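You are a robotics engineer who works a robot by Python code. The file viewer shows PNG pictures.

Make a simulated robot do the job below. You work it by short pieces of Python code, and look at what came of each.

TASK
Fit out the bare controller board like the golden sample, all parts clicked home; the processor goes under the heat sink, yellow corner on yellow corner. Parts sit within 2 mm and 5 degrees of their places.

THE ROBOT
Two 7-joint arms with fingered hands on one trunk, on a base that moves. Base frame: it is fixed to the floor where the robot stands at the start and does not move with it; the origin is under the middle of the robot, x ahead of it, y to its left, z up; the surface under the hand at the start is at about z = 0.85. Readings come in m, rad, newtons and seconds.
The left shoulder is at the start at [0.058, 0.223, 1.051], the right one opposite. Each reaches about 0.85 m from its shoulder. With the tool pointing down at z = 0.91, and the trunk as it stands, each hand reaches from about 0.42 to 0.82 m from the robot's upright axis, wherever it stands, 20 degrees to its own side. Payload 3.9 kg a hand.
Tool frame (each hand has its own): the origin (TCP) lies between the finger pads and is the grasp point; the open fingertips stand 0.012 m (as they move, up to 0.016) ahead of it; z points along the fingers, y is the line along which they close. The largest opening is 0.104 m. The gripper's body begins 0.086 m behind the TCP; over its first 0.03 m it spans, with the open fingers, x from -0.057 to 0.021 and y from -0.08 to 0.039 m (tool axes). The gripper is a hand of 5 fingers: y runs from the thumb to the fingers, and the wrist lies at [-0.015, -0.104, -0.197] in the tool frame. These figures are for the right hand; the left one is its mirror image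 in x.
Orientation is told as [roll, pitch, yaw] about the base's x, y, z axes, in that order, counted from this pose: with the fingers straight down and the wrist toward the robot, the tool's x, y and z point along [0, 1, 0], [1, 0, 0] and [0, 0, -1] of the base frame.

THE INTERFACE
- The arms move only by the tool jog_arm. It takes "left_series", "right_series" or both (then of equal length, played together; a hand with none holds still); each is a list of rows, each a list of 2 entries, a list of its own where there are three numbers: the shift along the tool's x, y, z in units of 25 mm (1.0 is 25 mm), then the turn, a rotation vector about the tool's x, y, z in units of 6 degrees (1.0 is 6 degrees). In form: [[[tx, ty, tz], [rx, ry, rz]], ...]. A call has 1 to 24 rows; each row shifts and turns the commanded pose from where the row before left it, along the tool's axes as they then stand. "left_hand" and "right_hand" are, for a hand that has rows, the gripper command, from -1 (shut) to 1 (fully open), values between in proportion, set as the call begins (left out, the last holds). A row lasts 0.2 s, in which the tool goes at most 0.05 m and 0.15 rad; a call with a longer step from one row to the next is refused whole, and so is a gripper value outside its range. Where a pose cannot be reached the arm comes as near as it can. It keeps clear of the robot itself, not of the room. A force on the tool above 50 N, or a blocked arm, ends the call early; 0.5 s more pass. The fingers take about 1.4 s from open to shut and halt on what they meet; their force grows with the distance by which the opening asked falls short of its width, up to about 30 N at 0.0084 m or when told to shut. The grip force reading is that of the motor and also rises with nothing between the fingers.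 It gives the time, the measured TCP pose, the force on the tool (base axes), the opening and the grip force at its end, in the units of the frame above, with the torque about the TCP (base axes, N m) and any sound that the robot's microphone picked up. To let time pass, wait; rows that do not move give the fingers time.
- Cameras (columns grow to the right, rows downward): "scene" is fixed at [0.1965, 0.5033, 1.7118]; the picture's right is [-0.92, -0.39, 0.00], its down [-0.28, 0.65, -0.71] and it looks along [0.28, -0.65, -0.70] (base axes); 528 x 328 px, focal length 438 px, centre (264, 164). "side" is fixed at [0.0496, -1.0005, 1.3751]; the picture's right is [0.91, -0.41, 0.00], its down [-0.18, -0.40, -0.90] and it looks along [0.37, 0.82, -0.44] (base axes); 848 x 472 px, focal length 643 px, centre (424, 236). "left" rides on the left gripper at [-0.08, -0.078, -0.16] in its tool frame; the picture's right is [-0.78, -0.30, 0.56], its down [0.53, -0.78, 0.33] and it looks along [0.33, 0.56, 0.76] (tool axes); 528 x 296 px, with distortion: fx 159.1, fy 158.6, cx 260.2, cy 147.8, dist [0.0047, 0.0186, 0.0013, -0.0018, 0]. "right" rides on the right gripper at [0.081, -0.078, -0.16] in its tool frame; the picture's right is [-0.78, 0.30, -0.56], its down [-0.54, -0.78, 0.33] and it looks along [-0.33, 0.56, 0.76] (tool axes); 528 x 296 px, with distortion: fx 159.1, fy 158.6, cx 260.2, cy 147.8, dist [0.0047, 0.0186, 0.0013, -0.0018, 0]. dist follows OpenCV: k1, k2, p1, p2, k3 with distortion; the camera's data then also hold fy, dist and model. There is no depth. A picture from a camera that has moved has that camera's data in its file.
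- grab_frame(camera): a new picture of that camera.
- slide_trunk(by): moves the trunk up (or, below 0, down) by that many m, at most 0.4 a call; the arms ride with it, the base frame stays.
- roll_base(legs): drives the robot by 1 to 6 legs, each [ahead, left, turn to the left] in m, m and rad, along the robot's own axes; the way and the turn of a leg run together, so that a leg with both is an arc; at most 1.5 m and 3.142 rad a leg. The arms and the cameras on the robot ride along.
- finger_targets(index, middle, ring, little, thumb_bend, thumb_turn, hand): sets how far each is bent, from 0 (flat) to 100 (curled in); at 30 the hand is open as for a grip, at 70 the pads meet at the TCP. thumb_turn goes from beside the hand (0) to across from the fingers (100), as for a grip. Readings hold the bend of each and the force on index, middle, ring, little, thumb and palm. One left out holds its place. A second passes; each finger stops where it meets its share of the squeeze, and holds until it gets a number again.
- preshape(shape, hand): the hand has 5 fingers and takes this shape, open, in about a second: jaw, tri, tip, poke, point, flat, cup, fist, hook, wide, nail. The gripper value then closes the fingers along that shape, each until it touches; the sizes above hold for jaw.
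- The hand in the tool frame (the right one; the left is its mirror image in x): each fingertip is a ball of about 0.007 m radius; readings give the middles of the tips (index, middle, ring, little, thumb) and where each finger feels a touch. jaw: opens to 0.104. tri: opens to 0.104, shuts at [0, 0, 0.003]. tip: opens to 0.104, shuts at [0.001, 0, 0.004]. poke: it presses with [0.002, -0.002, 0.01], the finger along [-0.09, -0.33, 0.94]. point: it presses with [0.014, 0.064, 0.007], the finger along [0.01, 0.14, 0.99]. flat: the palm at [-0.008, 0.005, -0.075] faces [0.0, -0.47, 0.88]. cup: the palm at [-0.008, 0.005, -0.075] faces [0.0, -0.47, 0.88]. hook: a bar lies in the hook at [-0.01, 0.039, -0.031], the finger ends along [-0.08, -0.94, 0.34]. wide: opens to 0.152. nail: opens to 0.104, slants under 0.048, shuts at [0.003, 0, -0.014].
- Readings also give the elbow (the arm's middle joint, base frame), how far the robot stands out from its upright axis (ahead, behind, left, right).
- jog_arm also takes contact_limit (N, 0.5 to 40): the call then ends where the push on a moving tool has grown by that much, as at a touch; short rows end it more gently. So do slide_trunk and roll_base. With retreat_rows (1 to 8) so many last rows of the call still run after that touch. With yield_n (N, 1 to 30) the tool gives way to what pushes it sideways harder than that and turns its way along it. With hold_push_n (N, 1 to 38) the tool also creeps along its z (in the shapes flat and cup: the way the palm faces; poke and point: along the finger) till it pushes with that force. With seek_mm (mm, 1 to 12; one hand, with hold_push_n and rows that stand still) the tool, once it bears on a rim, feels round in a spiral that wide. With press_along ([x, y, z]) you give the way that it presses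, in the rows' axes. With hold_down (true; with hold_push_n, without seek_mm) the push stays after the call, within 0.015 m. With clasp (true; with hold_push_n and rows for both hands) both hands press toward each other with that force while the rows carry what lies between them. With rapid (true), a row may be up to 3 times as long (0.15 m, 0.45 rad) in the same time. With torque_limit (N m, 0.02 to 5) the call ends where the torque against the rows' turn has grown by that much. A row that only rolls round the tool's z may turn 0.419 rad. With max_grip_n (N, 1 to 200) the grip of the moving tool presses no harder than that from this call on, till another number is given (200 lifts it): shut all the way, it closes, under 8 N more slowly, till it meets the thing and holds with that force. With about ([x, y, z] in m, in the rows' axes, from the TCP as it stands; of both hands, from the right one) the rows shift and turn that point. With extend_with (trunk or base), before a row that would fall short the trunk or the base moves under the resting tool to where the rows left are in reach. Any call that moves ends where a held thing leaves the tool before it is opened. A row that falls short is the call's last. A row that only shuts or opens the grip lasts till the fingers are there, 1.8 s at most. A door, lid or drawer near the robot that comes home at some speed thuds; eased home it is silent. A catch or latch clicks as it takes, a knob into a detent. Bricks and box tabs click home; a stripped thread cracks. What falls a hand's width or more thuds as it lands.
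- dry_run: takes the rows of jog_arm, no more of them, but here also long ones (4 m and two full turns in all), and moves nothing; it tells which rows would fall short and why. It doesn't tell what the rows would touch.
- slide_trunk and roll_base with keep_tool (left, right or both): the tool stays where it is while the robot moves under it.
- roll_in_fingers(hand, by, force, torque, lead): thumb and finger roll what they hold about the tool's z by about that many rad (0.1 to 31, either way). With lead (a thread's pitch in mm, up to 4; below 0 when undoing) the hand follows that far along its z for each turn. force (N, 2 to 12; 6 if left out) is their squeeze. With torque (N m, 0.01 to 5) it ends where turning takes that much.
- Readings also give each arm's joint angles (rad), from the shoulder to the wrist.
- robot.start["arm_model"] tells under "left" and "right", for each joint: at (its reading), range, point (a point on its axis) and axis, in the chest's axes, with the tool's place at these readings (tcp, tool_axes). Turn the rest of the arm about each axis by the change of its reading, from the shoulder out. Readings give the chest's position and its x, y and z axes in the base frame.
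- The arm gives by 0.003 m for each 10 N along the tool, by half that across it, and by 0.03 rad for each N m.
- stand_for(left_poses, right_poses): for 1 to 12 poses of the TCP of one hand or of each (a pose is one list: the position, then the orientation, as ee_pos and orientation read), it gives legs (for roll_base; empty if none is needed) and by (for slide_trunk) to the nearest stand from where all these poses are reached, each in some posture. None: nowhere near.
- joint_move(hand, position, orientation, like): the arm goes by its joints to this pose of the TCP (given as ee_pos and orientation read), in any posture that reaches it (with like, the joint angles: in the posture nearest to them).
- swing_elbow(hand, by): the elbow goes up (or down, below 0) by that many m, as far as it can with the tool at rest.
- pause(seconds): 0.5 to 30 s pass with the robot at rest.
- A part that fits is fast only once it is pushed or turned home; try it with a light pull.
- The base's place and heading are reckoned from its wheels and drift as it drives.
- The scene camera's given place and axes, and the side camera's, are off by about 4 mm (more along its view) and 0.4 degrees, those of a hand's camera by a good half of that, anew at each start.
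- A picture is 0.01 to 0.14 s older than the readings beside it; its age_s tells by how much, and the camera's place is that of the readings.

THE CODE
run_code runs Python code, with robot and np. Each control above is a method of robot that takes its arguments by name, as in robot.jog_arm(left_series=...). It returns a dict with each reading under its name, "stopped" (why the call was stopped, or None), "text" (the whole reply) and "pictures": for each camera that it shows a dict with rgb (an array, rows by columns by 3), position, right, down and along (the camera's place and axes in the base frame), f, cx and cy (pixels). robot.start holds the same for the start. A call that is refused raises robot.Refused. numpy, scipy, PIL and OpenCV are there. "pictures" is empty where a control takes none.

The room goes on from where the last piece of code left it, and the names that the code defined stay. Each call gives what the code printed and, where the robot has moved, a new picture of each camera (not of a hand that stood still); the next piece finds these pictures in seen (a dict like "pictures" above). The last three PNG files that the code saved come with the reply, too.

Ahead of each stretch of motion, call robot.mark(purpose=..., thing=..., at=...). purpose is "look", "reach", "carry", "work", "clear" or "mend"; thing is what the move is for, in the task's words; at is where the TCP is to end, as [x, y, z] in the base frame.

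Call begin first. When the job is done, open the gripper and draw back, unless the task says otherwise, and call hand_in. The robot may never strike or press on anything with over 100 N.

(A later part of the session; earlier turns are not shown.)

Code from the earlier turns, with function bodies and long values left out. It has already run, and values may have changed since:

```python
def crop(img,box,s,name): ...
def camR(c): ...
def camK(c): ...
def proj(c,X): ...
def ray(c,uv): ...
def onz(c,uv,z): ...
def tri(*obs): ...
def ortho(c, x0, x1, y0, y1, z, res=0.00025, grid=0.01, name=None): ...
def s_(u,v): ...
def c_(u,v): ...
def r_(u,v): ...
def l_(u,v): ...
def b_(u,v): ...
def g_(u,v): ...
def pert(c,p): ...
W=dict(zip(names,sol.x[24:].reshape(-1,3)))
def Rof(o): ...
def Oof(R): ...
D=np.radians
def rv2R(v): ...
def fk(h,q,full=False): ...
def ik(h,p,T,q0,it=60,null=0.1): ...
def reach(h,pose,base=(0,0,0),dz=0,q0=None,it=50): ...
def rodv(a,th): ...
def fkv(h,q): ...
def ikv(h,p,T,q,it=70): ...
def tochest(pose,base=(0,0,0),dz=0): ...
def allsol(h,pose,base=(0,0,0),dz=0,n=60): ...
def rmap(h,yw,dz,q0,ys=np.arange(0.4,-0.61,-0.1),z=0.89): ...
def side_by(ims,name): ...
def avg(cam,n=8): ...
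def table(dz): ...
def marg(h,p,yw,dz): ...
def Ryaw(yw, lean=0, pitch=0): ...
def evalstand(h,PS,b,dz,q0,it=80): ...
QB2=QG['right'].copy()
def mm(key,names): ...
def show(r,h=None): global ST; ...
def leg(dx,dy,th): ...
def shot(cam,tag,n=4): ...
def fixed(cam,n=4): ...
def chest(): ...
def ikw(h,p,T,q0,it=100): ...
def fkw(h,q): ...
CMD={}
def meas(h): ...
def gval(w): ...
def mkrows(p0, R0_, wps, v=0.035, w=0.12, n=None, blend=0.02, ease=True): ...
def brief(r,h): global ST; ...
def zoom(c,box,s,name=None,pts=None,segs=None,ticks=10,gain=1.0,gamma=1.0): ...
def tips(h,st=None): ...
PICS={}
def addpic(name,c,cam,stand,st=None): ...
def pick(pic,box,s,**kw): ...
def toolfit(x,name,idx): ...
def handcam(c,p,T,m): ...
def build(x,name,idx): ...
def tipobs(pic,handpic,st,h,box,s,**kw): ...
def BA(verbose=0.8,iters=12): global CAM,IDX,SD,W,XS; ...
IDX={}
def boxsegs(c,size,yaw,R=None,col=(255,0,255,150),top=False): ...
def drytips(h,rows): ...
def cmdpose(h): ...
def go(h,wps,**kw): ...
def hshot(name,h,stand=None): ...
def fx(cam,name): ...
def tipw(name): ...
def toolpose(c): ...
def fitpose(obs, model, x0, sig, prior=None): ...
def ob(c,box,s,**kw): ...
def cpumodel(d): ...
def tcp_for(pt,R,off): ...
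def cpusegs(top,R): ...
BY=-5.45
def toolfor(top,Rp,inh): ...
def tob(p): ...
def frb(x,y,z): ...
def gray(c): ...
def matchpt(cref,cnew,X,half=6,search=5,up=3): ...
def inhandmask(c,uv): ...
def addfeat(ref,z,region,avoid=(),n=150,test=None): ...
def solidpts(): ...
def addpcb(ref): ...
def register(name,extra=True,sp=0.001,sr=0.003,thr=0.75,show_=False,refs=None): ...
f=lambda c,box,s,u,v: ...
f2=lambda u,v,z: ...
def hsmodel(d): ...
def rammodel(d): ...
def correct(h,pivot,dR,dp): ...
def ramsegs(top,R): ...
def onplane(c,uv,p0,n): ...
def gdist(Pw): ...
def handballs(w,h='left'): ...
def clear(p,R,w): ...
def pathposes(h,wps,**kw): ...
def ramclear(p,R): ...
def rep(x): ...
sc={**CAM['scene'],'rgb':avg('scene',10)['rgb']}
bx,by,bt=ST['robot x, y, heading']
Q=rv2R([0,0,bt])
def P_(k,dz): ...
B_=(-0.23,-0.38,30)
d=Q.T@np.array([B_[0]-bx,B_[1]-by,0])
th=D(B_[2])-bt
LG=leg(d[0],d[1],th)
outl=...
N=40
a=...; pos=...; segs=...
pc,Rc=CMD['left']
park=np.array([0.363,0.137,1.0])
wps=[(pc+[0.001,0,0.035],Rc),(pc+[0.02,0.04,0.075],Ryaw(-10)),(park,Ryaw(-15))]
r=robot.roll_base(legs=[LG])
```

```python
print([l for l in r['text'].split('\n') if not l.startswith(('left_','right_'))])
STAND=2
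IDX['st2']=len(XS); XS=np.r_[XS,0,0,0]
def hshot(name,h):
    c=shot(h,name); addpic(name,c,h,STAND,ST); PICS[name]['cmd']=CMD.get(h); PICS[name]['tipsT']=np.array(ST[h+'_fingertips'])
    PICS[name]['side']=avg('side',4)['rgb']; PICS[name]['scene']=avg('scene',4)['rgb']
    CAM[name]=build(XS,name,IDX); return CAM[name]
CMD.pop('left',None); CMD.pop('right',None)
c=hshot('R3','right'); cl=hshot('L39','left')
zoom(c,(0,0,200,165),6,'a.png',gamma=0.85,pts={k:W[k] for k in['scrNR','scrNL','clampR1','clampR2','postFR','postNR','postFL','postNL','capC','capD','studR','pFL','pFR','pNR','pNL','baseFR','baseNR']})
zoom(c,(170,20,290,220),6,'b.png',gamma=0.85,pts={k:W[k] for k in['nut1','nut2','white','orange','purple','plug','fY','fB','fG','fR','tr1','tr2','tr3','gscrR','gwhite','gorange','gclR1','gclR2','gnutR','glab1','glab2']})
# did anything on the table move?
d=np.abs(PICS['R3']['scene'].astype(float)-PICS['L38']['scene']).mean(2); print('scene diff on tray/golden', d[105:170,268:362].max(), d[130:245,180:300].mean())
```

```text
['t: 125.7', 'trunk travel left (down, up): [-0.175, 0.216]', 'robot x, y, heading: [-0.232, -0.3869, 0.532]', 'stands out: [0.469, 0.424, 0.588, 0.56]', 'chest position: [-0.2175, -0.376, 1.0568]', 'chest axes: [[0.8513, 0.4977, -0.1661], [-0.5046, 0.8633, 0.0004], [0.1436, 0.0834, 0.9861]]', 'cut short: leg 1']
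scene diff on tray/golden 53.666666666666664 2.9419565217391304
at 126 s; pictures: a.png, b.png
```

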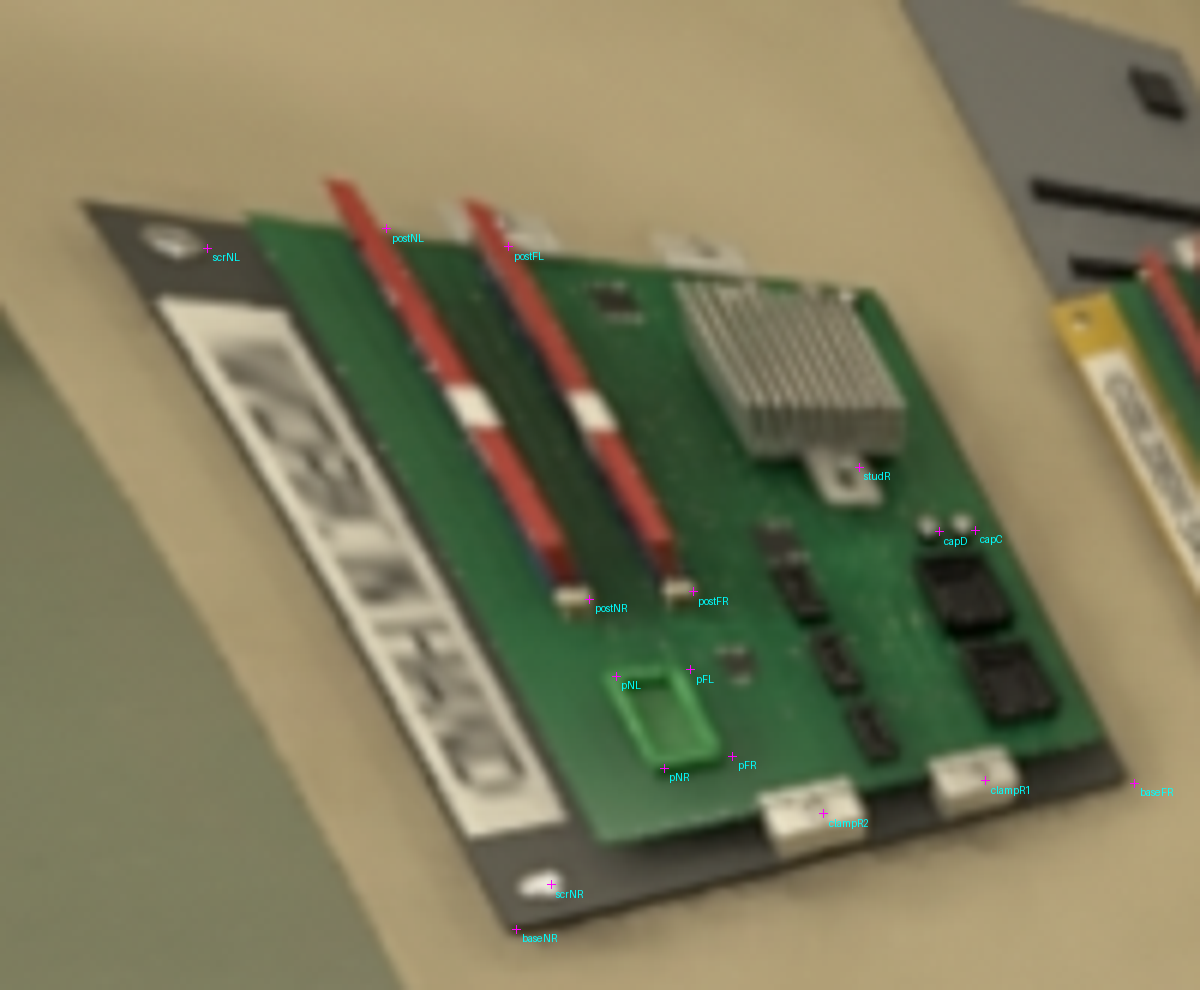

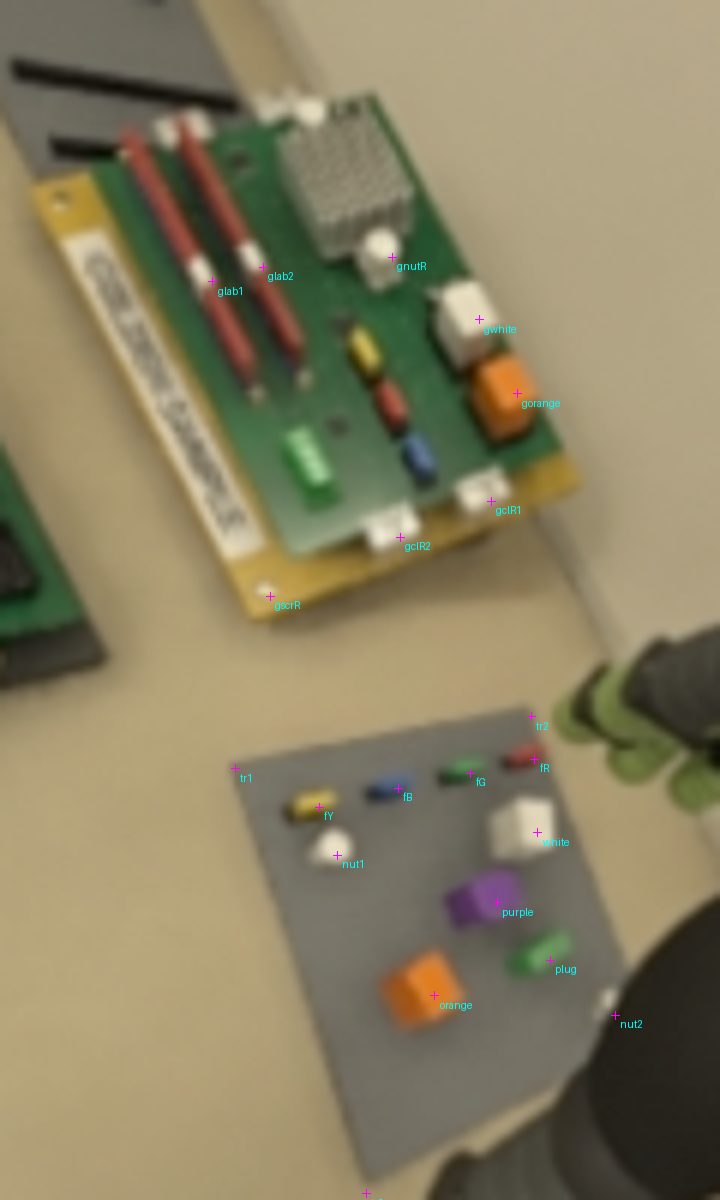

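```python
pick('R3',(0,0,200,165),6,scrNL=(172,243),scrNR=(540,885),postNR=(572,596),postFR=(678,588),capD=(927,524),capC=(962,522),baseNR=(510,937),baseFR=(1128,780),pcbNL=(244,212),pcbFL=(878,288),pcbNR=(603,843))
pick('R3',(170,20,290,220),6,nut1=(334,843),white=(535,820),purple=(494,891),orange=(432,981),plug=(546,947),fY=(316,799),fB=(393,783),fG=(466,766),fR=(528,752),tr1=(230,762),tr2=(527,704),tr3=(368,1185),gscrR=(265,590),gnutR=(381,243),gnutL=(310,110),gwhite=(470,305),gorange=(509,379),glab1=(201,270),glab2=(251,255))
c2=CAM['R2']
zoom(c2,(60,0,280,185),6,'a.png',gamma=0.85,pts={k:W[k] for k in['scrNR','clampR1','clampR2','postFR','postNR','capC','capD','baseFR','baseNR','nut1','nut2','white','orange','purple','plug','fY','tr1','tr2','tr3','gscrR','gclR1','gclR2','glab1','glab2']})
p,T=c['tool']; tp={n:p+T@t for n,t in zip('imrlt',PICS['R3']['tipsT'])}
side_by([zoom(fx('side','R3'),(345,120,495,220),6,pts=tp),zoom(fx('scene','R3'),(355,10,435,80),6,pts=tp)],'b.png')
side_by([zoom(c,(222,115,302,250),6,pts=tp,gamma=0.85),zoom(cl,(340,0,528,125),5,gamma=0.85,pts={k:W[k] for k in['scrNL','pcbNL','postNL','postFL','tlNR']})],'c.png')
```

```text
at 126 s; pictures: a.png, b.png, c.png
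```

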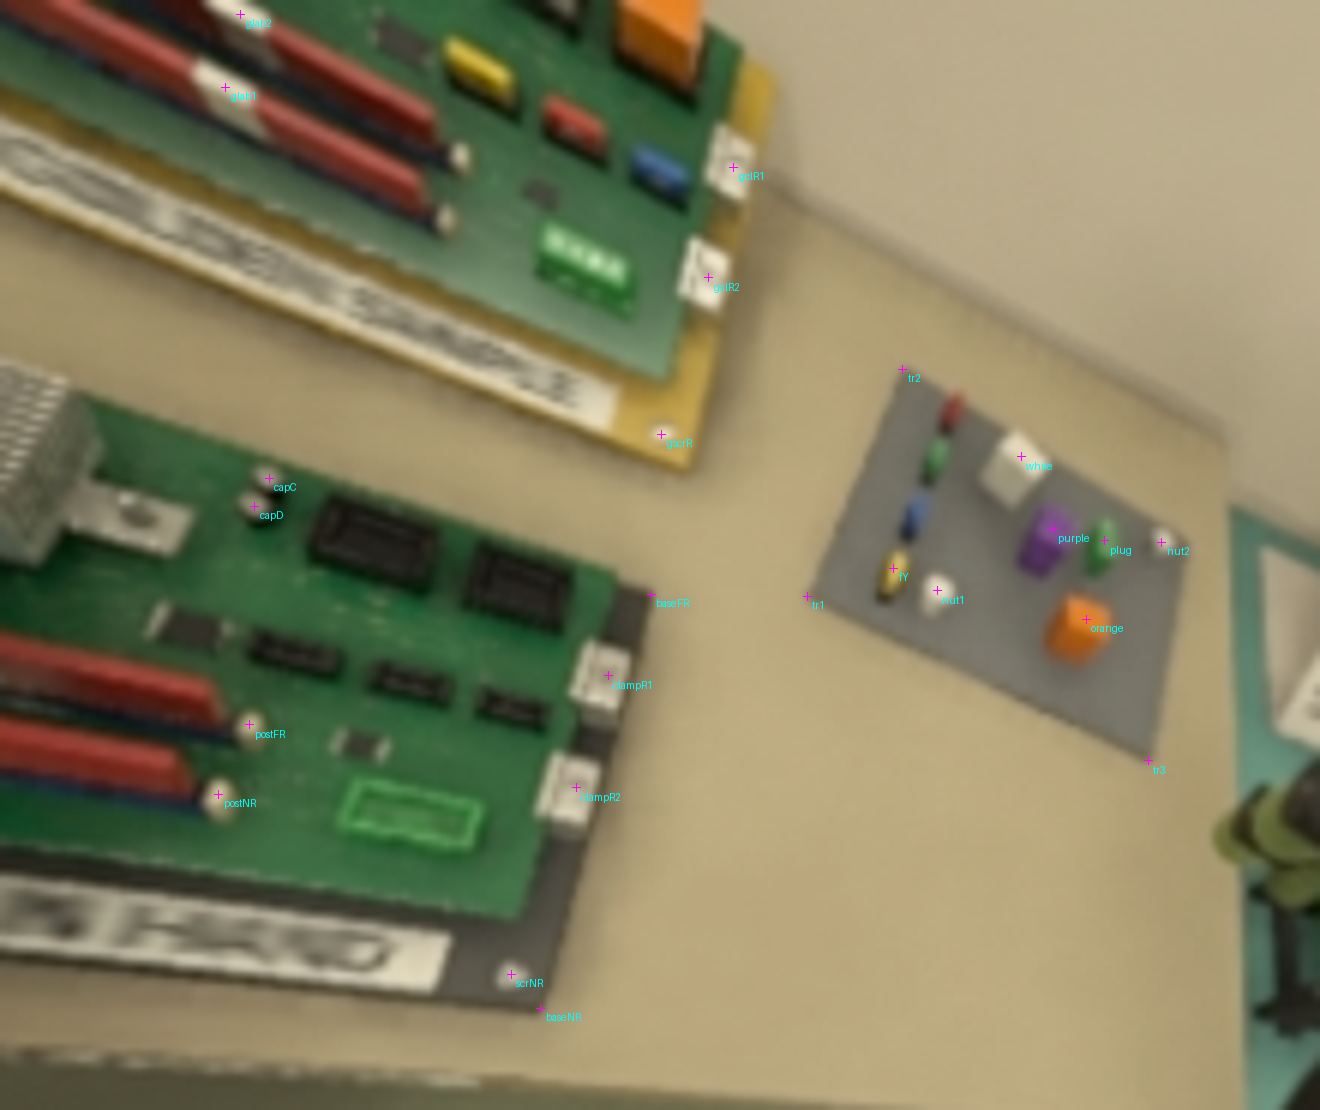

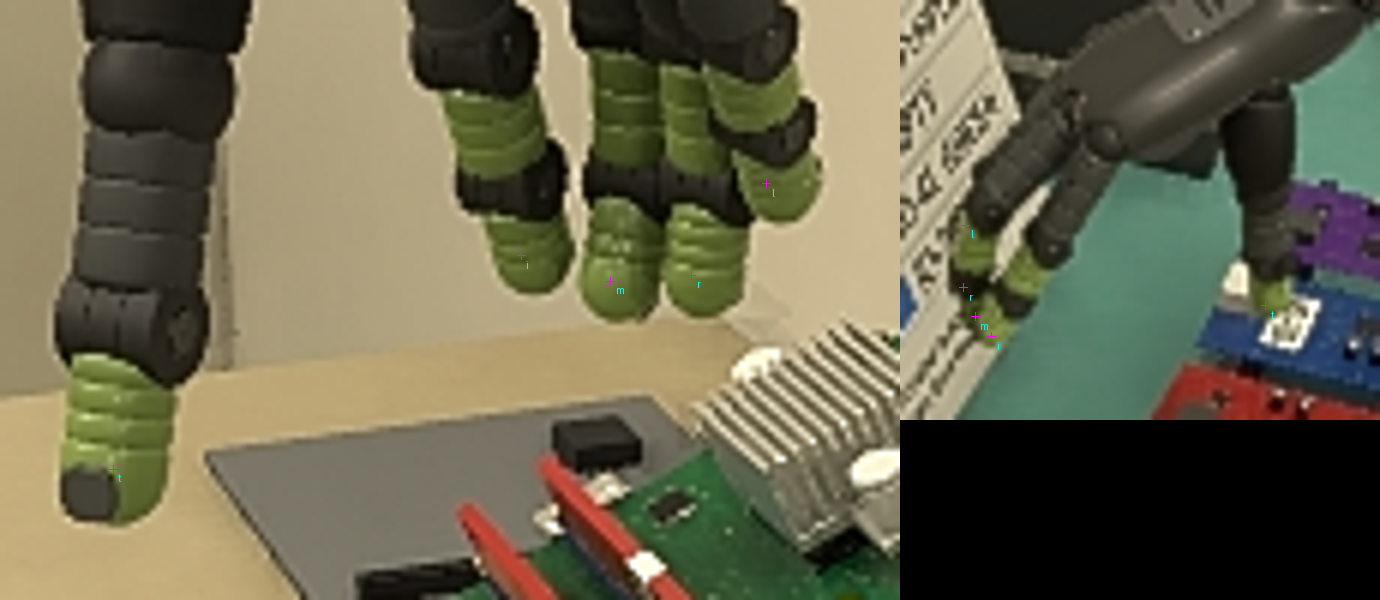

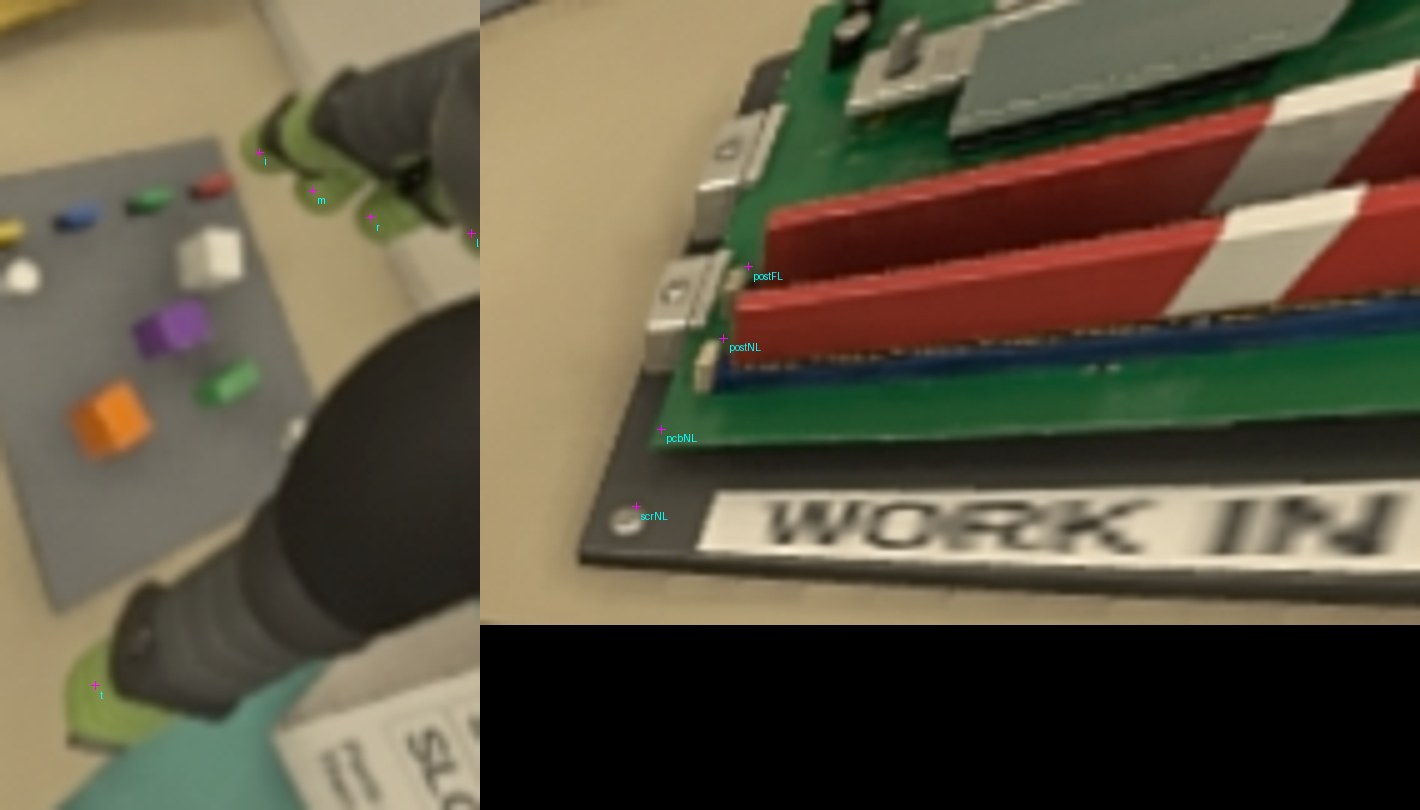

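```python
pick('R2',(60,0,280,185),6,scrNR=(512,974),postFR=(252,725),postNR=(219,796),capC=(266,477),capD=(253,505),baseFR=(652,594),baseNR=(542,1006),nut1=(939,589),nut2=(1165,541),white=(1022,456),purple=(1056,527),orange=(1089,618),plug=(1106,540),fY=(896,567),tr1=(808,597),tr2=(904,368),tr3=(1150,760),gscrR=(662,434),glab1=(222,84),pcbNR=(517,918))
pick('L39',(340,0,528,125),5,scrNL=(626-480,521),pcbNL=(650-480,446),postNL=(709-480,347),postFL=(737-480,274),studL=(912-480,24))
st={'right_fingertips':PICS['R3']['tipsT']}
tipobs('side','R3',st,'right',(345,120,495,220),6,t=(114,474),i=(532,257),m=(620,283),r=(706,277),l=(780,181))
tipobs('scene','R3',st,'right',(355,10,435,80),6,t=(1271-900,305))
tipobs('R3','R3',st,'right',(222,115,302,250),6,i=(266,149),m=(319,188),r=(383,214),t=(107,700))
import time; t0=time.time(); Wold=dict(W); BA(1.0); print(time.time()-t0)
print({k:np.round((W[k]-Wold[k])*1000,1).tolist() for k in['studR','studL','scrNR','nut1','nut2','white','orange','plug','fY','fB','fR','pNR','r1FL']})
```

```text
side [-13.8  -0.4  -2.6   4.   -1.  -10.6] +- [1.2 1.1 0.8 1.  1.2 1.1]
scene [  0.    2.5   7.1  -5.1  -1.7 -14.3] +- [1.8 1.2 1.4 1.4 1.8 1.2]
left [ 0.3 -1.3  0.8  3.   2.4 -0.3] +- [0.3 0.3 0.4 1.  1.1 1.1]
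right [ 0.9  0.4  2.3 -3.7 -1.1  1. ] +- [0.5 0.4 0.6 1.1 1.3 1.5]
st0 [ -2.7   1.2 -12.5] +- [0.6 0.7 1.1]
st2 [  6.1   0.4 -14.8] +- [0.9 0.9 1.7]
L1 [ 0.5 -1.1  0.2 -0.8 -0.8  0. ]
L2 [-0.   0.3 -0.1  0.5  0.1  0.2]
L3 [ 0.1  0.1  0.8  0.1 -0.1 -0. ]
L4 [-0.4  0.3  0.4  0.1  0.1 -0.4]
L9 [ 0.1 -0.3  0.2  0.  -0.1 -0. ]
L16 [ 0.4 -0.3  0.2 -0.8  0.2 -0.1]
L20 [-0.5  0.  -0.3  0.1  0.  -0.2]
L24 [-0.2  0.4  0.4 -0.2 -0.1 -0.2]
L26 [ 0.4 -0.1  0.7 -0.7 -0.5  0.5]
L30 [-0.2  0.8 -1.  -0.2  0.7  0.3]
R2 [ 0.2 -0.1 -0.2  0.4  0.3 -0.1]
R3 [ 0.1  0.1  0.8  0.   0.4 -0. ]
L39 [-0.1 -0.1 -0.2  0.1  0.2 -0.2]
  off baseNR R3 [-0.3 -1.2]
  off baseFL L30 [-0.2  1.2]
  off pcbFL R3 [-1.4  0.1]
  off gnutL left [1.  0.5]
  off gclL1 right [-0.8 -1.3]
  off cpuFL L3 [-1.2  0.2]
  off r1NL L16 [-1.5 -1. ]
  off postFL side [-0.2 -1.1]
tips [[1.0, 0.0], [-0.1, 0.8], [-0.7, 1.1], [0.1, 0.2], [-0.2, 0.2], [-0.5, 0.0], [0.6, -0.5], [0.9, 0.0], [0.1, 0.6], [0.0, 0.5], [-0.5, 0.2], [-0.7, 0.3], [-0.1, -0.7], [0.0, 0.0], [0.3, 0.1], [-0.5, 0.2], [-0.3, 0.8], [0.0, -0.7], [0.1, 0.2], [0.2, 0.2], [-0.7, 0.4], [-0.3, -1.8]]
rms px 0.2807946572562008
12.590769052505493
{'studR': [0.1, 0.3, -0.0], 'studL': [0.1, 0.3, -0.1], 'scrNR': [0.2, 0.3, -0.0], 'nut1': [0.0, 0.6, 0.0], 'nut2': [-0.3, 0.4, 0.1], 'white': [-0.1, 0.6, -0.1], 'orange': [-0.0, 0.8, -0.3], 'plug': [-0.0, 0.9, -0.4], 'fY': [-0.1, 0.3, 0.1], 'fB': [-0.3, 0.3, -0.0], 'fR': [-0.4, 0.3, -0.0], 'pNR': [0.1, 0.3, -0.0], 'r1FL': [0.1, 0.3, 0.0]}
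at 126 s; pictures: none, as the robot has not moved
```

```python
def toA(p,R):
    o=XS[IDX['st2']:][:3]; Q=rv2R([0,0,o[2]]); return Q@np.array(p)+[o[0],o[1],0],Q@R
def toB(p,R):
    o=XS[IDX['st2']:][:3]; Q=rv2R([0,0,o[2]]); return Q.T@(np.array(p)-[o[0],o[1],0]),Q.T@R
def meas(h): return toA(np.array(ST[h+'_ee_pos']),Rof(ST[h+'_orientation']))
_cmdpose=cmdpose
def cmdpose(h): return toA(*_cmdpose(h))
def mark(purpose,thing,at): robot.mark(purpose=purpose,thing=thing,at=np.round(toB(at,np.eye(3))[0],4).tolist())
def hshot(name,h):
    c=shot(h,name); addpic(name,c,h,STAND,ST); PICS[name]['cmd']=toB(*CMD[h]) if h in CMD else None; PICS[name]['tipsT']=np.array(ST[h+'_fingertips'])
    PICS[name]['side']=avg('side',4)['rgb']; PICS[name]['scene']=avg('scene',4)['rgb']
    CAM[name]=build(XS,name,IDX); return CAM[name]
_BA=BA
def BA2(thr=1.0):
    old={h:toB(*v) for h,v in CMD.items()}; _BA(thr)
    for h,v in old.items(): CMD[h]=toA(*v)
q0=np.array(ST['right_joint angles'])
print([ (j['range']) for j in robot.start['arm_model']['right']['joints']] if 'joints' in robot.start['arm_model']['right'] else robot.start['arm_model']['right'])
for tgt,yw in [(W['nut1']+[-0.01,0,0.075],-10),(W['nut1']+[-0.02,0,0.10],0)]:
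    pB,RB=toB(tgt,Ryaw(yw)); q,e,m=ikw('right',pB,RB,QB2); print('goal',tgt,np.round(q,2),e,m)
    for s in np.linspace(0,1,11):
        p,T,pts=fkw('right',q0+(q-q0)*s); print(round(s,1),np.round(p,3),'z axis',np.round(T[:,2],2),'elbow',np.round(pts[3],2),'wrist',np.round(pts[5],2))
print('sign',[tri((sc,np.array(a)),(CAM['R2'],np.array(b)/3))[0] for a,b in [((312,28),(935,178))]])
```

```text
{'at': [0.38048, 2.21884, 0.43337, 1.92091, 2.10103, -1.30795, 0.55798], 'range': [[-1.15192, 2.96706], [-0.40143, 2.56563], [-2.56563, 2.56563], [0.03491, 2.51327], [-2.86234, 2.86234], [-2.00713, 2.00713], [-3.00197, 3.00197]], 'point': [[0.0387, -0.152, 0.0007], [0.0387, -0.2215, 0.0008], [0.0166, -0.2998, 0.056], [-0.0206, -0.4774, 0.1976], [0.0528, -0.441, 0.2529], [0.2073, -0.3357, 0.3385], [0.2473, -0.3358, 0.3008]], 'axis': [[-0.0002, -1.0, 0.0014], [-0.9281, -0.0003, -0.3723], [-0.2249, -0.7964, 0.5613], [-0.659, 0.5487, 0.5145], [0.7513, 0.512, 0.4164], [0.3634, -0.8476, 0.3866], [0.7271, -0.0013, -0.6865]], 'slides': [False, False, False, False, False, False, False], 'tcp': [0.3433, -0.3211, 0.1616], 'tool_axes': [[0.0001, 1.0, -0.0018], [0.9859, 0.0002, 0.1676], [0.1676, -0.0018, -0.9859]]}
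goal [ 0.3755 -0.4267  0.9493] [ 2.29  1.08 -1.93  1.99  1.21 -1.57  1.54] 2.5534082495228454e-16 0.4322363011895147
0.0 [ 0.26  -0.469  1.158] z axis [ 0.  0. -1.] elbow [ 0.03 -0.78  1.25] wrist [ 0.18 -0.53  1.36]
0.1 [ 0.284 -0.523  1.137] z axis [-0.04  0.11 -0.99] elbow [ 0.03 -0.81  1.21] wrist [ 0.2  -0.59  1.33]
0.2 [ 0.302 -0.559  1.103] z axis [-0.09  0.22 -0.97] elbow [ 0.03 -0.84  1.17] wrist [ 0.22 -0.64  1.3 ]
0.3 [ 0.316 -0.572  1.062] z axis [-0.14  0.31 -0.94] elbow [ 0.04 -0.85  1.13] wrist [ 0.24 -0.66  1.26]
0.4 [ 0.328 -0.564  1.021] z axis [-0.19  0.36 -0.91] elbow [ 0.06 -0.84  1.1 ] wrist [ 0.26 -0.65  1.22]
0.5 [ 0.336 -0.54   0.986] z axis [-0.24  0.38 -0.89] elbow [ 0.09 -0.83  1.07] wrist [ 0.28 -0.63  1.18]
0.6 [ 0.342 -0.507  0.96 ] z axis [-0.27  0.36 -0.89] elbow [ 0.12 -0.81  1.06] wrist [ 0.29 -0.59  1.16]
0.7 [ 0.346 -0.473  0.943] z axis [-0.27  0.31 -0.91] elbow [ 0.15 -0.79  1.06] wrist [ 0.3  -0.54  1.15]
0.8 [ 0.352 -0.445  0.935] z axis [-0.23  0.22 -0.95] elbow [ 0.17 -0.76  1.07] wrist [ 0.29 -0.5   1.14]
0.9 [ 0.361 -0.426  0.936] z axis [-0.14  0.12 -0.98] elbow [ 0.19 -0.74  1.1 ] wrist [ 0.28 -0.45  1.14]
1.0 [ 0.376 -0.422  0.949] z axis [-0.  0. -1.] elbow [ 0.2  -0.71  1.14] wrist [ 0.27 -0.42  1.15]
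goal [ 0.3655 -0.4267  0.9743] [ 2.31  1.14 -1.85  2.01  1.25 -1.55  1.35] 2.3027059858512943e-16 0.46077592123516786
0.0 [ 0.26  -0.469  1.158] z axis [ 0.  0. -1.] elbow [ 0.03 -0.78  1.25] wrist [ 0.18 -0.53  1.36]
0.1 [ 0.282 -0.522  1.14 ] z axis [-0.03  0.1  -0.99] elbow [ 0.03 -0.81  1.22] wrist [ 0.2  -0.59  1.33]
0.2 [ 0.299 -0.558  1.11 ] z axis [-0.07  0.2  -0.98] elbow [ 0.03 -0.84  1.17] wrist [ 0.21 -0.63  1.3 ]
0.3 [ 0.312 -0.572  1.073] z axis [-0.11  0.28 -0.95] elbow [ 0.04 -0.85  1.13] wrist [ 0.23 -0.66  1.26]
0.4 [ 0.323 -0.566  1.036] z axis [-0.16  0.33 -0.93] elbow [ 0.05 -0.85  1.1 ] wrist [ 0.25 -0.66  1.23]
0.5 [ 0.332 -0.545  1.005] z axis [-0.2   0.35 -0.91] elbow [ 0.08 -0.84  1.07] wrist [ 0.27 -0.64  1.2 ]
0.6 [ 0.339 -0.514  0.982] z axis [-0.23  0.34 -0.91] elbow [ 0.11 -0.82  1.06] wrist [ 0.28 -0.6   1.18]
0.7 [ 0.343 -0.481  0.967] z axis [-0.23  0.29 -0.93] elbow [ 0.14 -0.8   1.06] wrist [ 0.29 -0.56  1.17]
0.8 [ 0.348 -0.451  0.961] z axis [-0.19  0.21 -0.96] elbow [ 0.16 -0.78  1.07] wrist [ 0.28 -0.51  1.17]
0.9 [ 0.355 -0.431  0.963] z axis [-0.12  0.11 -0.99] elbow [ 0.18 -0.75  1.1 ] wrist [ 0.27 -0.47  1.17]
1.0 [ 0.366 -0.422  0.974] z axis [-0.  0. -1.] elbow [ 0.19 -0.73  1.13] wrist [ 0.26 -0.44  1.17]
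sign [array([ 0.5468, -0.742 ,  1.0644])]
at 126 s; pictures: none, as the robot has not moved
```

```python
def segdist(a,b,c_,d):
    s=np.linspace(0,1,40)[:,None]; P=a+s*(b-a); Q_=c_+s*(d-c_); return np.linalg.norm(P[:,None]-Q_[None],axis=2).min()
def family(p,R):
    pB,RB=toB(p,R); out=[]
    for q3 in np.linspace(-2.5,-0.5,9):
        for q2 in(0.4,1.0):
            q,e,m=ikw('right',pB,RB,[2.15,q2,q3,2.0,1.15,-1.2,1.3],it=60)
            if e<0.001:
                pts=fkw('right',q)[2]; cam=toB(CAM['side']['position'],np.eye(3))[0]
                out.append((round(pts[3][2],3),np.round(pts[3][:2],2).tolist(),round(m,2),round(min(segdist(cam,pB,pts[1],pts[3]),segdist(cam,pB,pts[3],pts[5])),3),np.round(q,2).tolist()))
    return sorted(out)
for nm,(p,R) in dict(cap1=(W['nut1'],Ryaw(-10)),studL=(frb(0,41,910),Ryaw(BY)),fuse=(frb(-32,-118,900),Ryaw(BY))).items():
    print(nm)
    for a in family(p,R)[::2]: print('  ',a)
```

```text
cap1
   (np.float64(1.033), [0.21, -0.71], np.float64(0.34), np.float64(0.033), [1.6, 1.11, -1.33, 1.99, 0.91, -1.67, 1.49])
   (np.float64(1.047), [0.21, -0.71], np.float64(0.38), np.float64(0.03), [1.7, 1.12, -1.46, 1.99, 0.94, -1.63, 1.52])
   (np.float64(1.063), [0.21, -0.71], np.float64(0.42), np.float64(0.026), [1.81, 1.12, -1.6, 1.99, 0.97, -1.59, 1.55])
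   (np.float64(1.078), [0.21, -0.71], np.float64(0.47), np.float64(0.023), [1.92, 1.12, -1.73, 1.99, 1.0, -1.54, 1.58])
   (np.float64(1.088), [0.21, -0.71], np.float64(0.49), np.float64(0.02), [1.99, 1.11, -1.82, 1.99, 1.02, -1.51, 1.6])
   (np.float64(1.096), [0.21, -0.71], np.float64(0.52), np.float64(0.018), [2.05, 1.1, -1.89, 1.99, 1.04, -1.49, 1.61])
   (np.float64(1.102), [0.21, -0.71], np.float64(0.52), np.float64(0.016), [2.09, 1.1, -1.93, 1.99, 1.05, -1.47, 1.62])
   (np.float64(1.105), [0.21, -0.71], np.float64(0.52), np.float64(0.016), [2.11, 1.09, -1.96, 1.99, 1.05, -1.46, 1.63])
   (np.float64(1.107), [0.21, -0.71], np.float64(0.52), np.float64(0.016), [2.12, 1.09, -1.98, 1.99, 1.06, -1.46, 1.63])
studL
   (np.float64(1.119), [0.19, -0.37], np.float64(0.39), np.float64(0.054), [1.96, -0.01, -1.75, 1.11, 1.21, -1.6, 1.71])
   (np.float64(1.122), [0.19, -0.37], np.float64(0.39), np.float64(0.057), [1.97, -0.02, -1.77, 1.11, 1.23, -1.59, 1.72])
   (np.float64(1.125), [0.19, -0.37], np.float64(0.38), np.float64(0.059), [1.98, -0.02, -1.78, 1.11, 1.24, -1.58, 1.72])
   (np.float64(1.128), [0.19, -0.36], np.float64(0.38), np.float64(0.062), [1.99, -0.02, -1.8, 1.11, 1.26, -1.57, 1.72])
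   (np.float64(1.131), [0.19, -0.36], np.float64(0.38), np.float64(0.065), [2.0, -0.02, -1.82, 1.11, 1.28, -1.56, 1.73])
   (np.float64(1.135), [0.19, -0.36], np.float64(0.37), np.float64(0.068), [2.01, -0.03, -1.84, 1.11, 1.31, -1.54, 1.73])
   (np.float64(1.139), [0.18, -0.36], np.float64(0.37), np.float64(0.071), [2.03, -0.03, -1.87, 1.11, 1.33, -1.53, 1.73])
   (np.float64(1.142), [0.18, -0.36], np.float64(0.37), np.float64(0.074), [2.04, -0.03, -1.89, 1.11, 1.35, -1.52, 1.74])
   (np.float64(1.144), [0.18, -0.36], np.float64(0.36), np.float64(0.076), [2.05, -0.04, -1.9, 1.11, 1.36, -1.51, 1.74])
fuse
   (np.float64(1.18), [0.23, -0.5], np.float64(0.45), np.float64(0.061), [2.19, 0.4, -1.95, 1.9, 1.34, -1.56, 2.07])
   (np.float64(1.181), [0.23, -0.5], np.float64(0.45), np.float64(0.061), [2.19, 0.4, -1.95, 1.9, 1.34, -1.56, 2.07])
   (np.float64(1.182), [0.22, -0.5], np.float64(0.46), np.float64(0.062), [2.2, 0.39, -1.96, 1.9, 1.34, -1.55, 2.07])
   (np.float64(1.183), [0.22, -0.5], np.float64(0.46), np.float64(0.063), [2.2, 0.39, -1.96, 1.9, 1.34, -1.55, 2.07])
   (np.float64(1.185), [0.22, -0.5], np.float64(0.46), np.float64(0.064), [2.21, 0.39, -1.97, 1.9, 1.35, -1.54, 2.07])
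   (np.float64(1.187), [0.22, -0.5], np.float64(0.47), np.float64(0.065), [2.21, 0.39, -1.98, 1.9, 1.35, -1.54, 2.08])
   (np.float64(1.189), [0.22, -0.5], np.float64(0.48), np.float64(0.067), [2.22, 0.38, -1.99, 1.9, 1.36, -1.53, 2.08])
   (np.float64(1.192), [0.22, -0.5], np.float64(0.49), np.float64(0.069), [2.23, 0.38, -2.0, 1.9, 1.36, -1.52, 2.08])
   (np.float64(1.194), [0.22, -0.5], np.float64(0.5), np.float64(0.07), [2.24, 0.38, -2.01, 1.9, 1.37, -1.51, 2.08])
at 126 s; pictures: none, as the robot has not moved
```

```python
tgt=W['nut1']+[-0.012,0,0.085]; Rt=Ryaw(-8)
pB,RB=toB(tgt,Rt); q,e,m=ikw('right',pB,RB,[2.35,1.1,-1.95,2.0,1.3,-1.5,1.5]); print(np.round(q,2),m,min(fkw('right',q0+(q-q0)*s)[0][2] for s in np.linspace(0,1,21)))
mark('reach','first white cap',tgt)
r=robot.preshape(shape='tip',hand='right'); brief(r,'right')
r=robot.joint_move(hand='right',position=pB.tolist(),orientation=list(map(float,Oof(RB))),like=q.tolist()); brief(r,'right')
CMD['right']=cmdpose('right'); print(CMD['right'][0]-tgt,np.degrees(Oof(CMD['right'][1])),ST['right_elbow'])
c=hshot('R4','right')
zoom(c,(140,30,340,230),6,'a.png',gamma=0.85,pts={k:W[k] for k in['nut1','nut2','white','orange','purple','plug','fY','fB','fG','fR','tr1','tr2','tr3']})
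```

```text
[ 2.31  1.09 -1.92  1.99  1.23 -1.57  1.5 ] 0.4328884312755461 0.9436704638412331
stopped: None | t: 126.6 | ee_pos: [0.2622, -0.4693, 1.1572] | orientation: [0.002, 0.001, 0.53] | contact_force: [0.3, -0.5, 0.0] | moment: [0.03, 0.02, -0.05] | gripper_width: 0.0976 | gripper_force: 0.0 | bend: [31.0, 92.0, 92.0, 93.0, 33.0, 97.0] | finger forces: [0.0, 0.1, 0.1, 0.1, 0.0, 0.0] | fingertips: [[0.0003, 0.0585, 0.0012], [-0.0085, -0.0025, -0.0459], [-0.0252, -0.0075, -0.05], [-0.0377, -0.0094, -0.0566], [0.0006, -0.0585, 0.0019]] | joint angles: [0.38, 2.217, 0.433, 1.922, 2.101, -1.307, 0.559]
stopped: None | t: 132.0 | ee_pos: [0.3738, -0.4209, 0.9598] | orientation: [-0.001, 0.004, -0.128] | contact_force: [0.1, 1.0, -0.1] | moment: [0.02, 0.0, -0.01] | gripper_width: 0.0976 | gripper_force: 0.0 | bend: [31.0, 93.0, 95.0, 96.0, 30.0, 97.0] | finger forces: [0.1, 0.0, 0.1, 0.0, 0.0, 0.0] | fingertips: [[0.0003, 0.0585, 0.0012], [-0.0092, -0.0035, -0.0467], [-0.0249, -0.0067, -0.0554], [-0.0364, -0.0088, -0.0624], [0.0005, -0.0602, 0.0021]] | joint angles: [2.342, 1.082, -1.957, 1.995, 1.241, -1.567, 1.51]
[ 0.      0.0001 -0.0003] [ 0.      0.     -7.9933] [0.1931, -0.7183, 1.1429]
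at 135 s; pictures: scene, right, side, a.png
```

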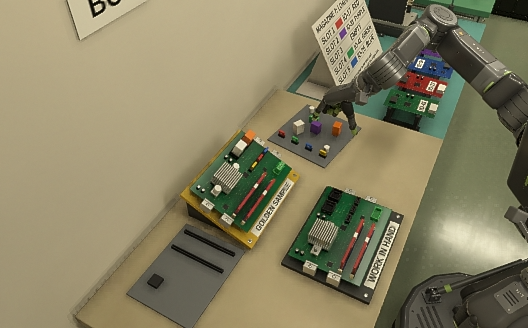

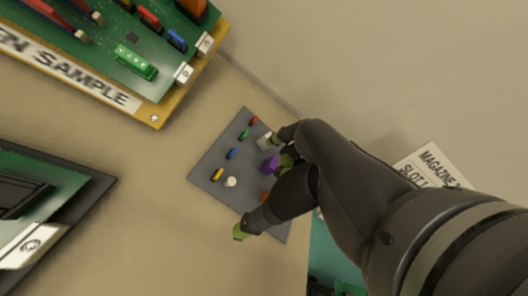

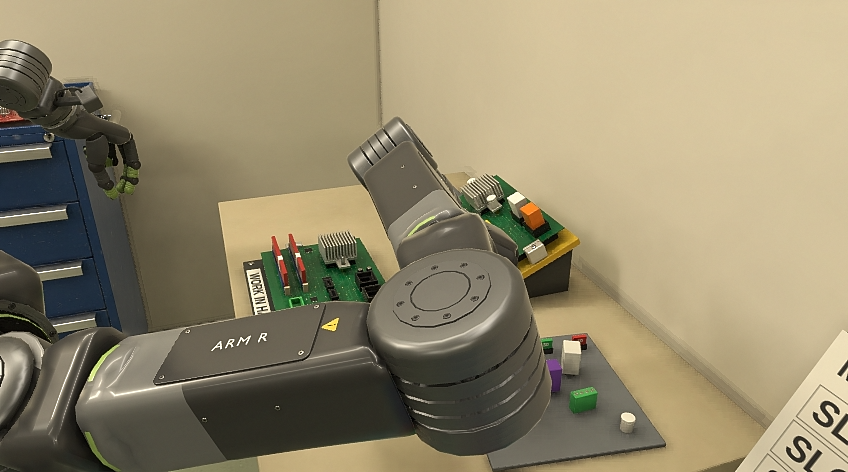

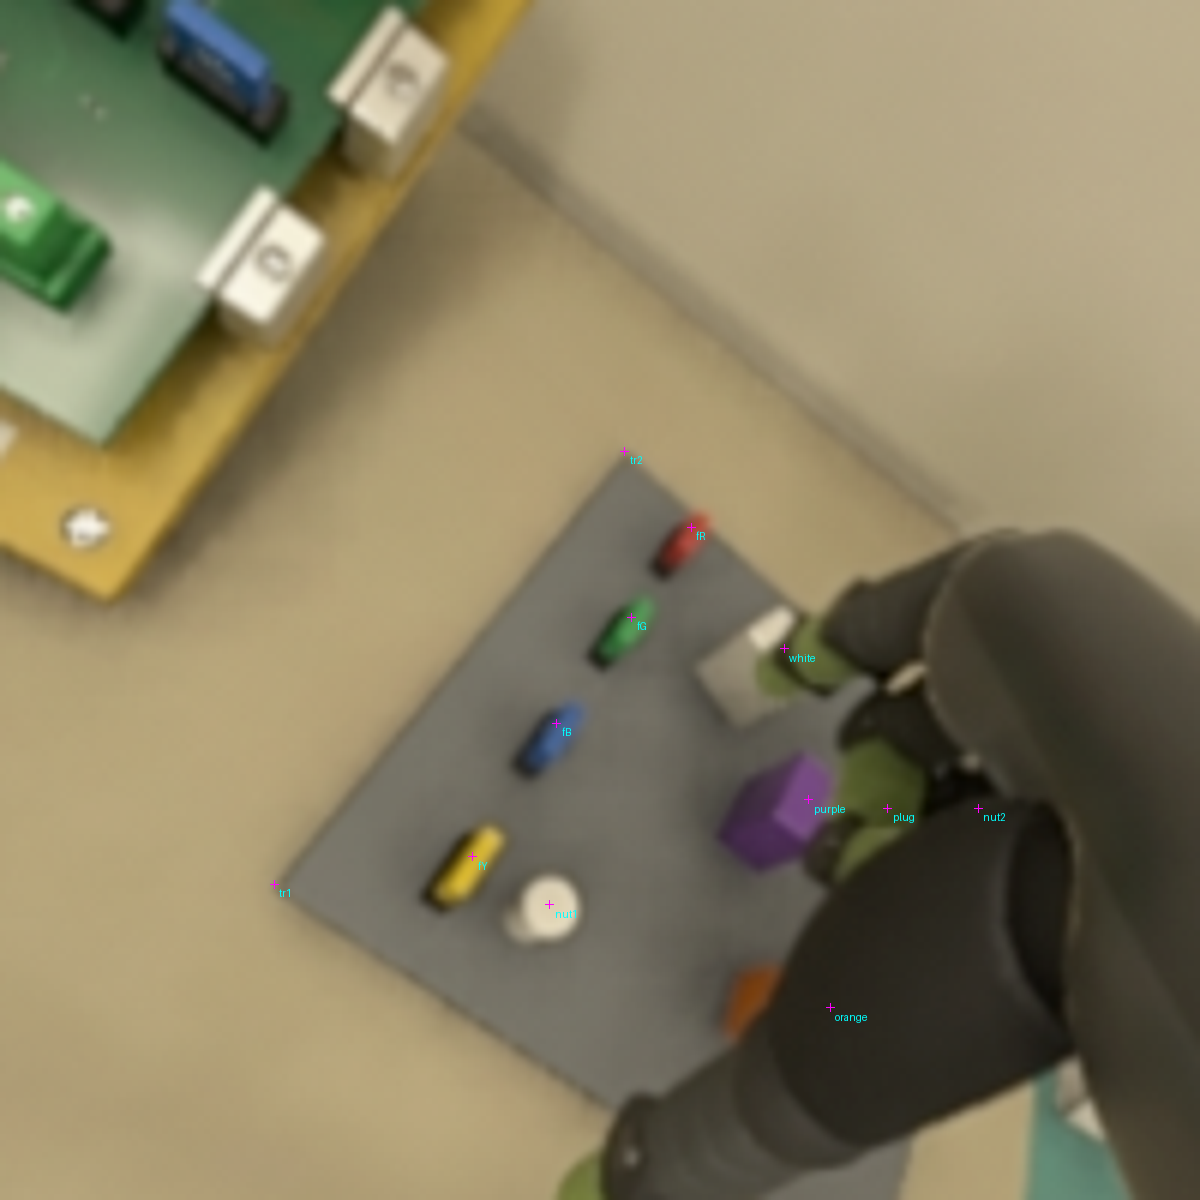

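```python
pick('R4',(140,30,340,230),6,nut1=(551,908),fY=(476,863),fB=(561,727),fG=(633,621),fR=(693,533),tr1=(276,890),tr2=(629,456),purple=(810,796),gscrR=(85,527),gclR1=(402,80),gclR2=(274,262))
BA2(1.3); c=CAM['R4']
print({k:(np.round(W[k],4).tolist(),np.round(SD[k]*1000,1).tolist()) for k in['nut1','nut2','fY','fB','fG','fR']})
def ring(ctr,r,n=16): 
    a=np.linspace(0,2*np.pi,n+1); P=np.array(ctr)+np.c_[r*np.cos(a),r*np.sin(a),0*a]; return [(P[i],P[i+1]) for i in range(n)]
k='nut1'; segs=ring(W[k],0.0075)+ring([W[k][0],W[k][1],0.855],0.0065)
s0={**CAM['side'],'rgb':PICS['R3']['side']}
side_by([zoom(c,(215,165,250,200),16,segs=segs),zoom(s0,(465,345,500,385),16,segs=segs)],'a.png')
```

```text
side [-13.8  -0.5  -2.5   4.2  -0.5 -10.7] +- [1.2 1.1 0.8 1.  1.2 1.1]
scene [  0.2   2.3   7.2  -4.8  -1.6 -14.4] +- [1.8 1.2 1.4 1.4 1.7 1.2]
left [ 0.4 -1.3  0.8  3.   2.3 -0. ] +- [0.3 0.3 0.4 1.  1.1 1.1]
right [ 1.2  0.4  2.1 -3.5 -1.5  1.3] +- [0.5 0.3 0.5 1.1 1.2 1.4]
st0 [ -2.8   1.3 -12.9] +- [0.6 0.7 1. ]
st2 [  6.1   0.6 -13.7] +- [0.8 0.9 1.7]
L1 [ 0.4 -1.1  0.2 -0.7 -0.8  0. ]
L2 [-0.   0.3 -0.1  0.5  0.1  0.2]
L3 [ 0.2  0.   0.8  0.1 -0.1  0. ]
L4 [-0.4  0.2  0.4  0.1  0.1 -0.4]
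L9 [ 0.1 -0.3  0.2  0.  -0.1 -0. ]
L16 [ 0.4 -0.3  0.2 -0.7  0.3 -0.1]
L20 [-0.5  0.  -0.3  0.1  0.  -0.2]
L24 [-0.2  0.4  0.5 -0.2 -0.1 -0.2]
L26 [ 0.4 -0.1  0.7 -0.6 -0.5  0.5]
L30 [-0.2  0.7 -1.  -0.2  0.7  0.3]
R2 [ 0.2 -0.  -0.3  0.4  0.3 -0.1]
R3 [-0.2 -0.2  0.7 -0.1  0.6 -0.8]
L39 [-0.1 -0.4 -0.2  0.   0.2 -0.4]
R4 [ 0.3  0.5  0.1 -0.2 -0.2  0.6]
  off pcbFL R3 [-1.3  0.1]
  off r1NL L16 [-1.5 -1. ]
tips [[1.0, 0.0], [-0.1, 0.8], [-0.7, 1.1], [0.1, 0.2], [-0.2, 0.2], [-0.5, 0.0], [0.5, -0.5], [0.9, 0.0], [0.1, 0.6], [0.1, 0.5], [-0.5, 0.2], [-0.7, 0.3], [0.0, -0.7], [0.0, 0.0], [0.3, 0.1], [-0.5, 0.2], [-0.3, 0.8], [-0.1, -0.7], [0.1, 0.2], [0.2, 0.2], [-0.7, 0.4], [-0.2, -1.9]]
rms px 0.28211747357614286
{'nut1': ([0.3855, -0.4266, 0.8741], [0.6, 0.5, 0.6]), 'nut2': ([0.4817, -0.5877, 0.8746], [0.8, 0.6, 0.7]), 'fY': ([0.3891, -0.4014, 0.8774], [0.6, 0.5, 0.6]), 'fB': ([0.4358, -0.4125, 0.8767], [0.6, 0.5, 0.6]), 'fG': ([0.4819, -0.4251, 0.8772], [0.7, 0.6, 0.6]), 'fR': ([0.5283, -0.4375, 0.8771], [0.7, 0.6, 0.7])}
at 135 s; pictures: a.png
```

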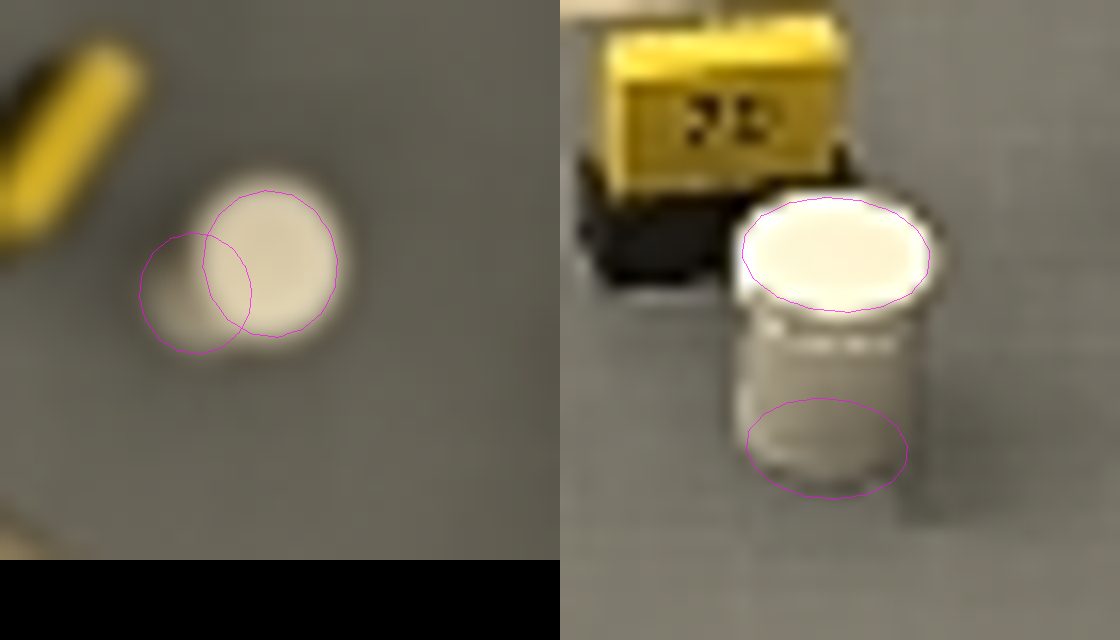

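```python
Rt=Ryaw(-10); pg=np.r_[W['nut1'][:2],0.8705]
mark('reach','first white cap',pg)
r=go('right',[(pg+[0,0,0.03],Rt),(pg,Rt)],v=0.018,grip=gval(0.030),still=1)
c=hshot('R5','right')
def tipsw(name):
    p,T=CAM[name]['tool']; return {n:p+T@t for n,t in zip('imrlt',PICS[name]['tipsT']) if n in 'it'}
bR=(190,110,330,230)
zoom(c,bR,8,'a.png',gamma=0.85,pts={**{k:W[k] for k in['nut1','fY','fB','fG','fR','tr1']},**tipsw('R5')},segs=ring(W['nut1'],0.008))
zoom(fx('scene','R5'),(295,115,355,170),12,'b.png',pts={'n':W['nut1'],**tipsw('R5')})
```

```text
stopped: None | t: 137.3 | ee_pos: [0.3853, -0.4216, 0.8703] | orientation: [-0.003, 0.001, -0.157] | contact_force: [-1.0, -0.3, -0.7] | moment: [0.02, -0.01, 0.05] | gripper_width: 0.0293 | gripper_force: 0.1 | bend: [58.0, 93.0, 95.0, 96.0, 58.0, 100.0] | finger forces: [0.0, 0.1, 0.1, 0.0, 0.0, 0.0] | fingertips: [[0.0004, 0.0216, 0.0037], [-0.0091, -0.0043, -0.0471], [-0.0249, -0.0067, -0.0554], [-0.0357, -0.0074, -0.0622], [0.0002, -0.0228, 0.0029]] | joint angles: [2.162, 1.086, -2.04, 2.011, 1.058, -1.435, 1.655] | right joints allow a turn about the tool's z of: [1.745, -4.014]
  miss mm [ 0.1  0.4 -0.2] deg [-0.16  0.09  0.22] rows 8
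at 137 s; pictures: scene, right, side, a.png, b.png
```

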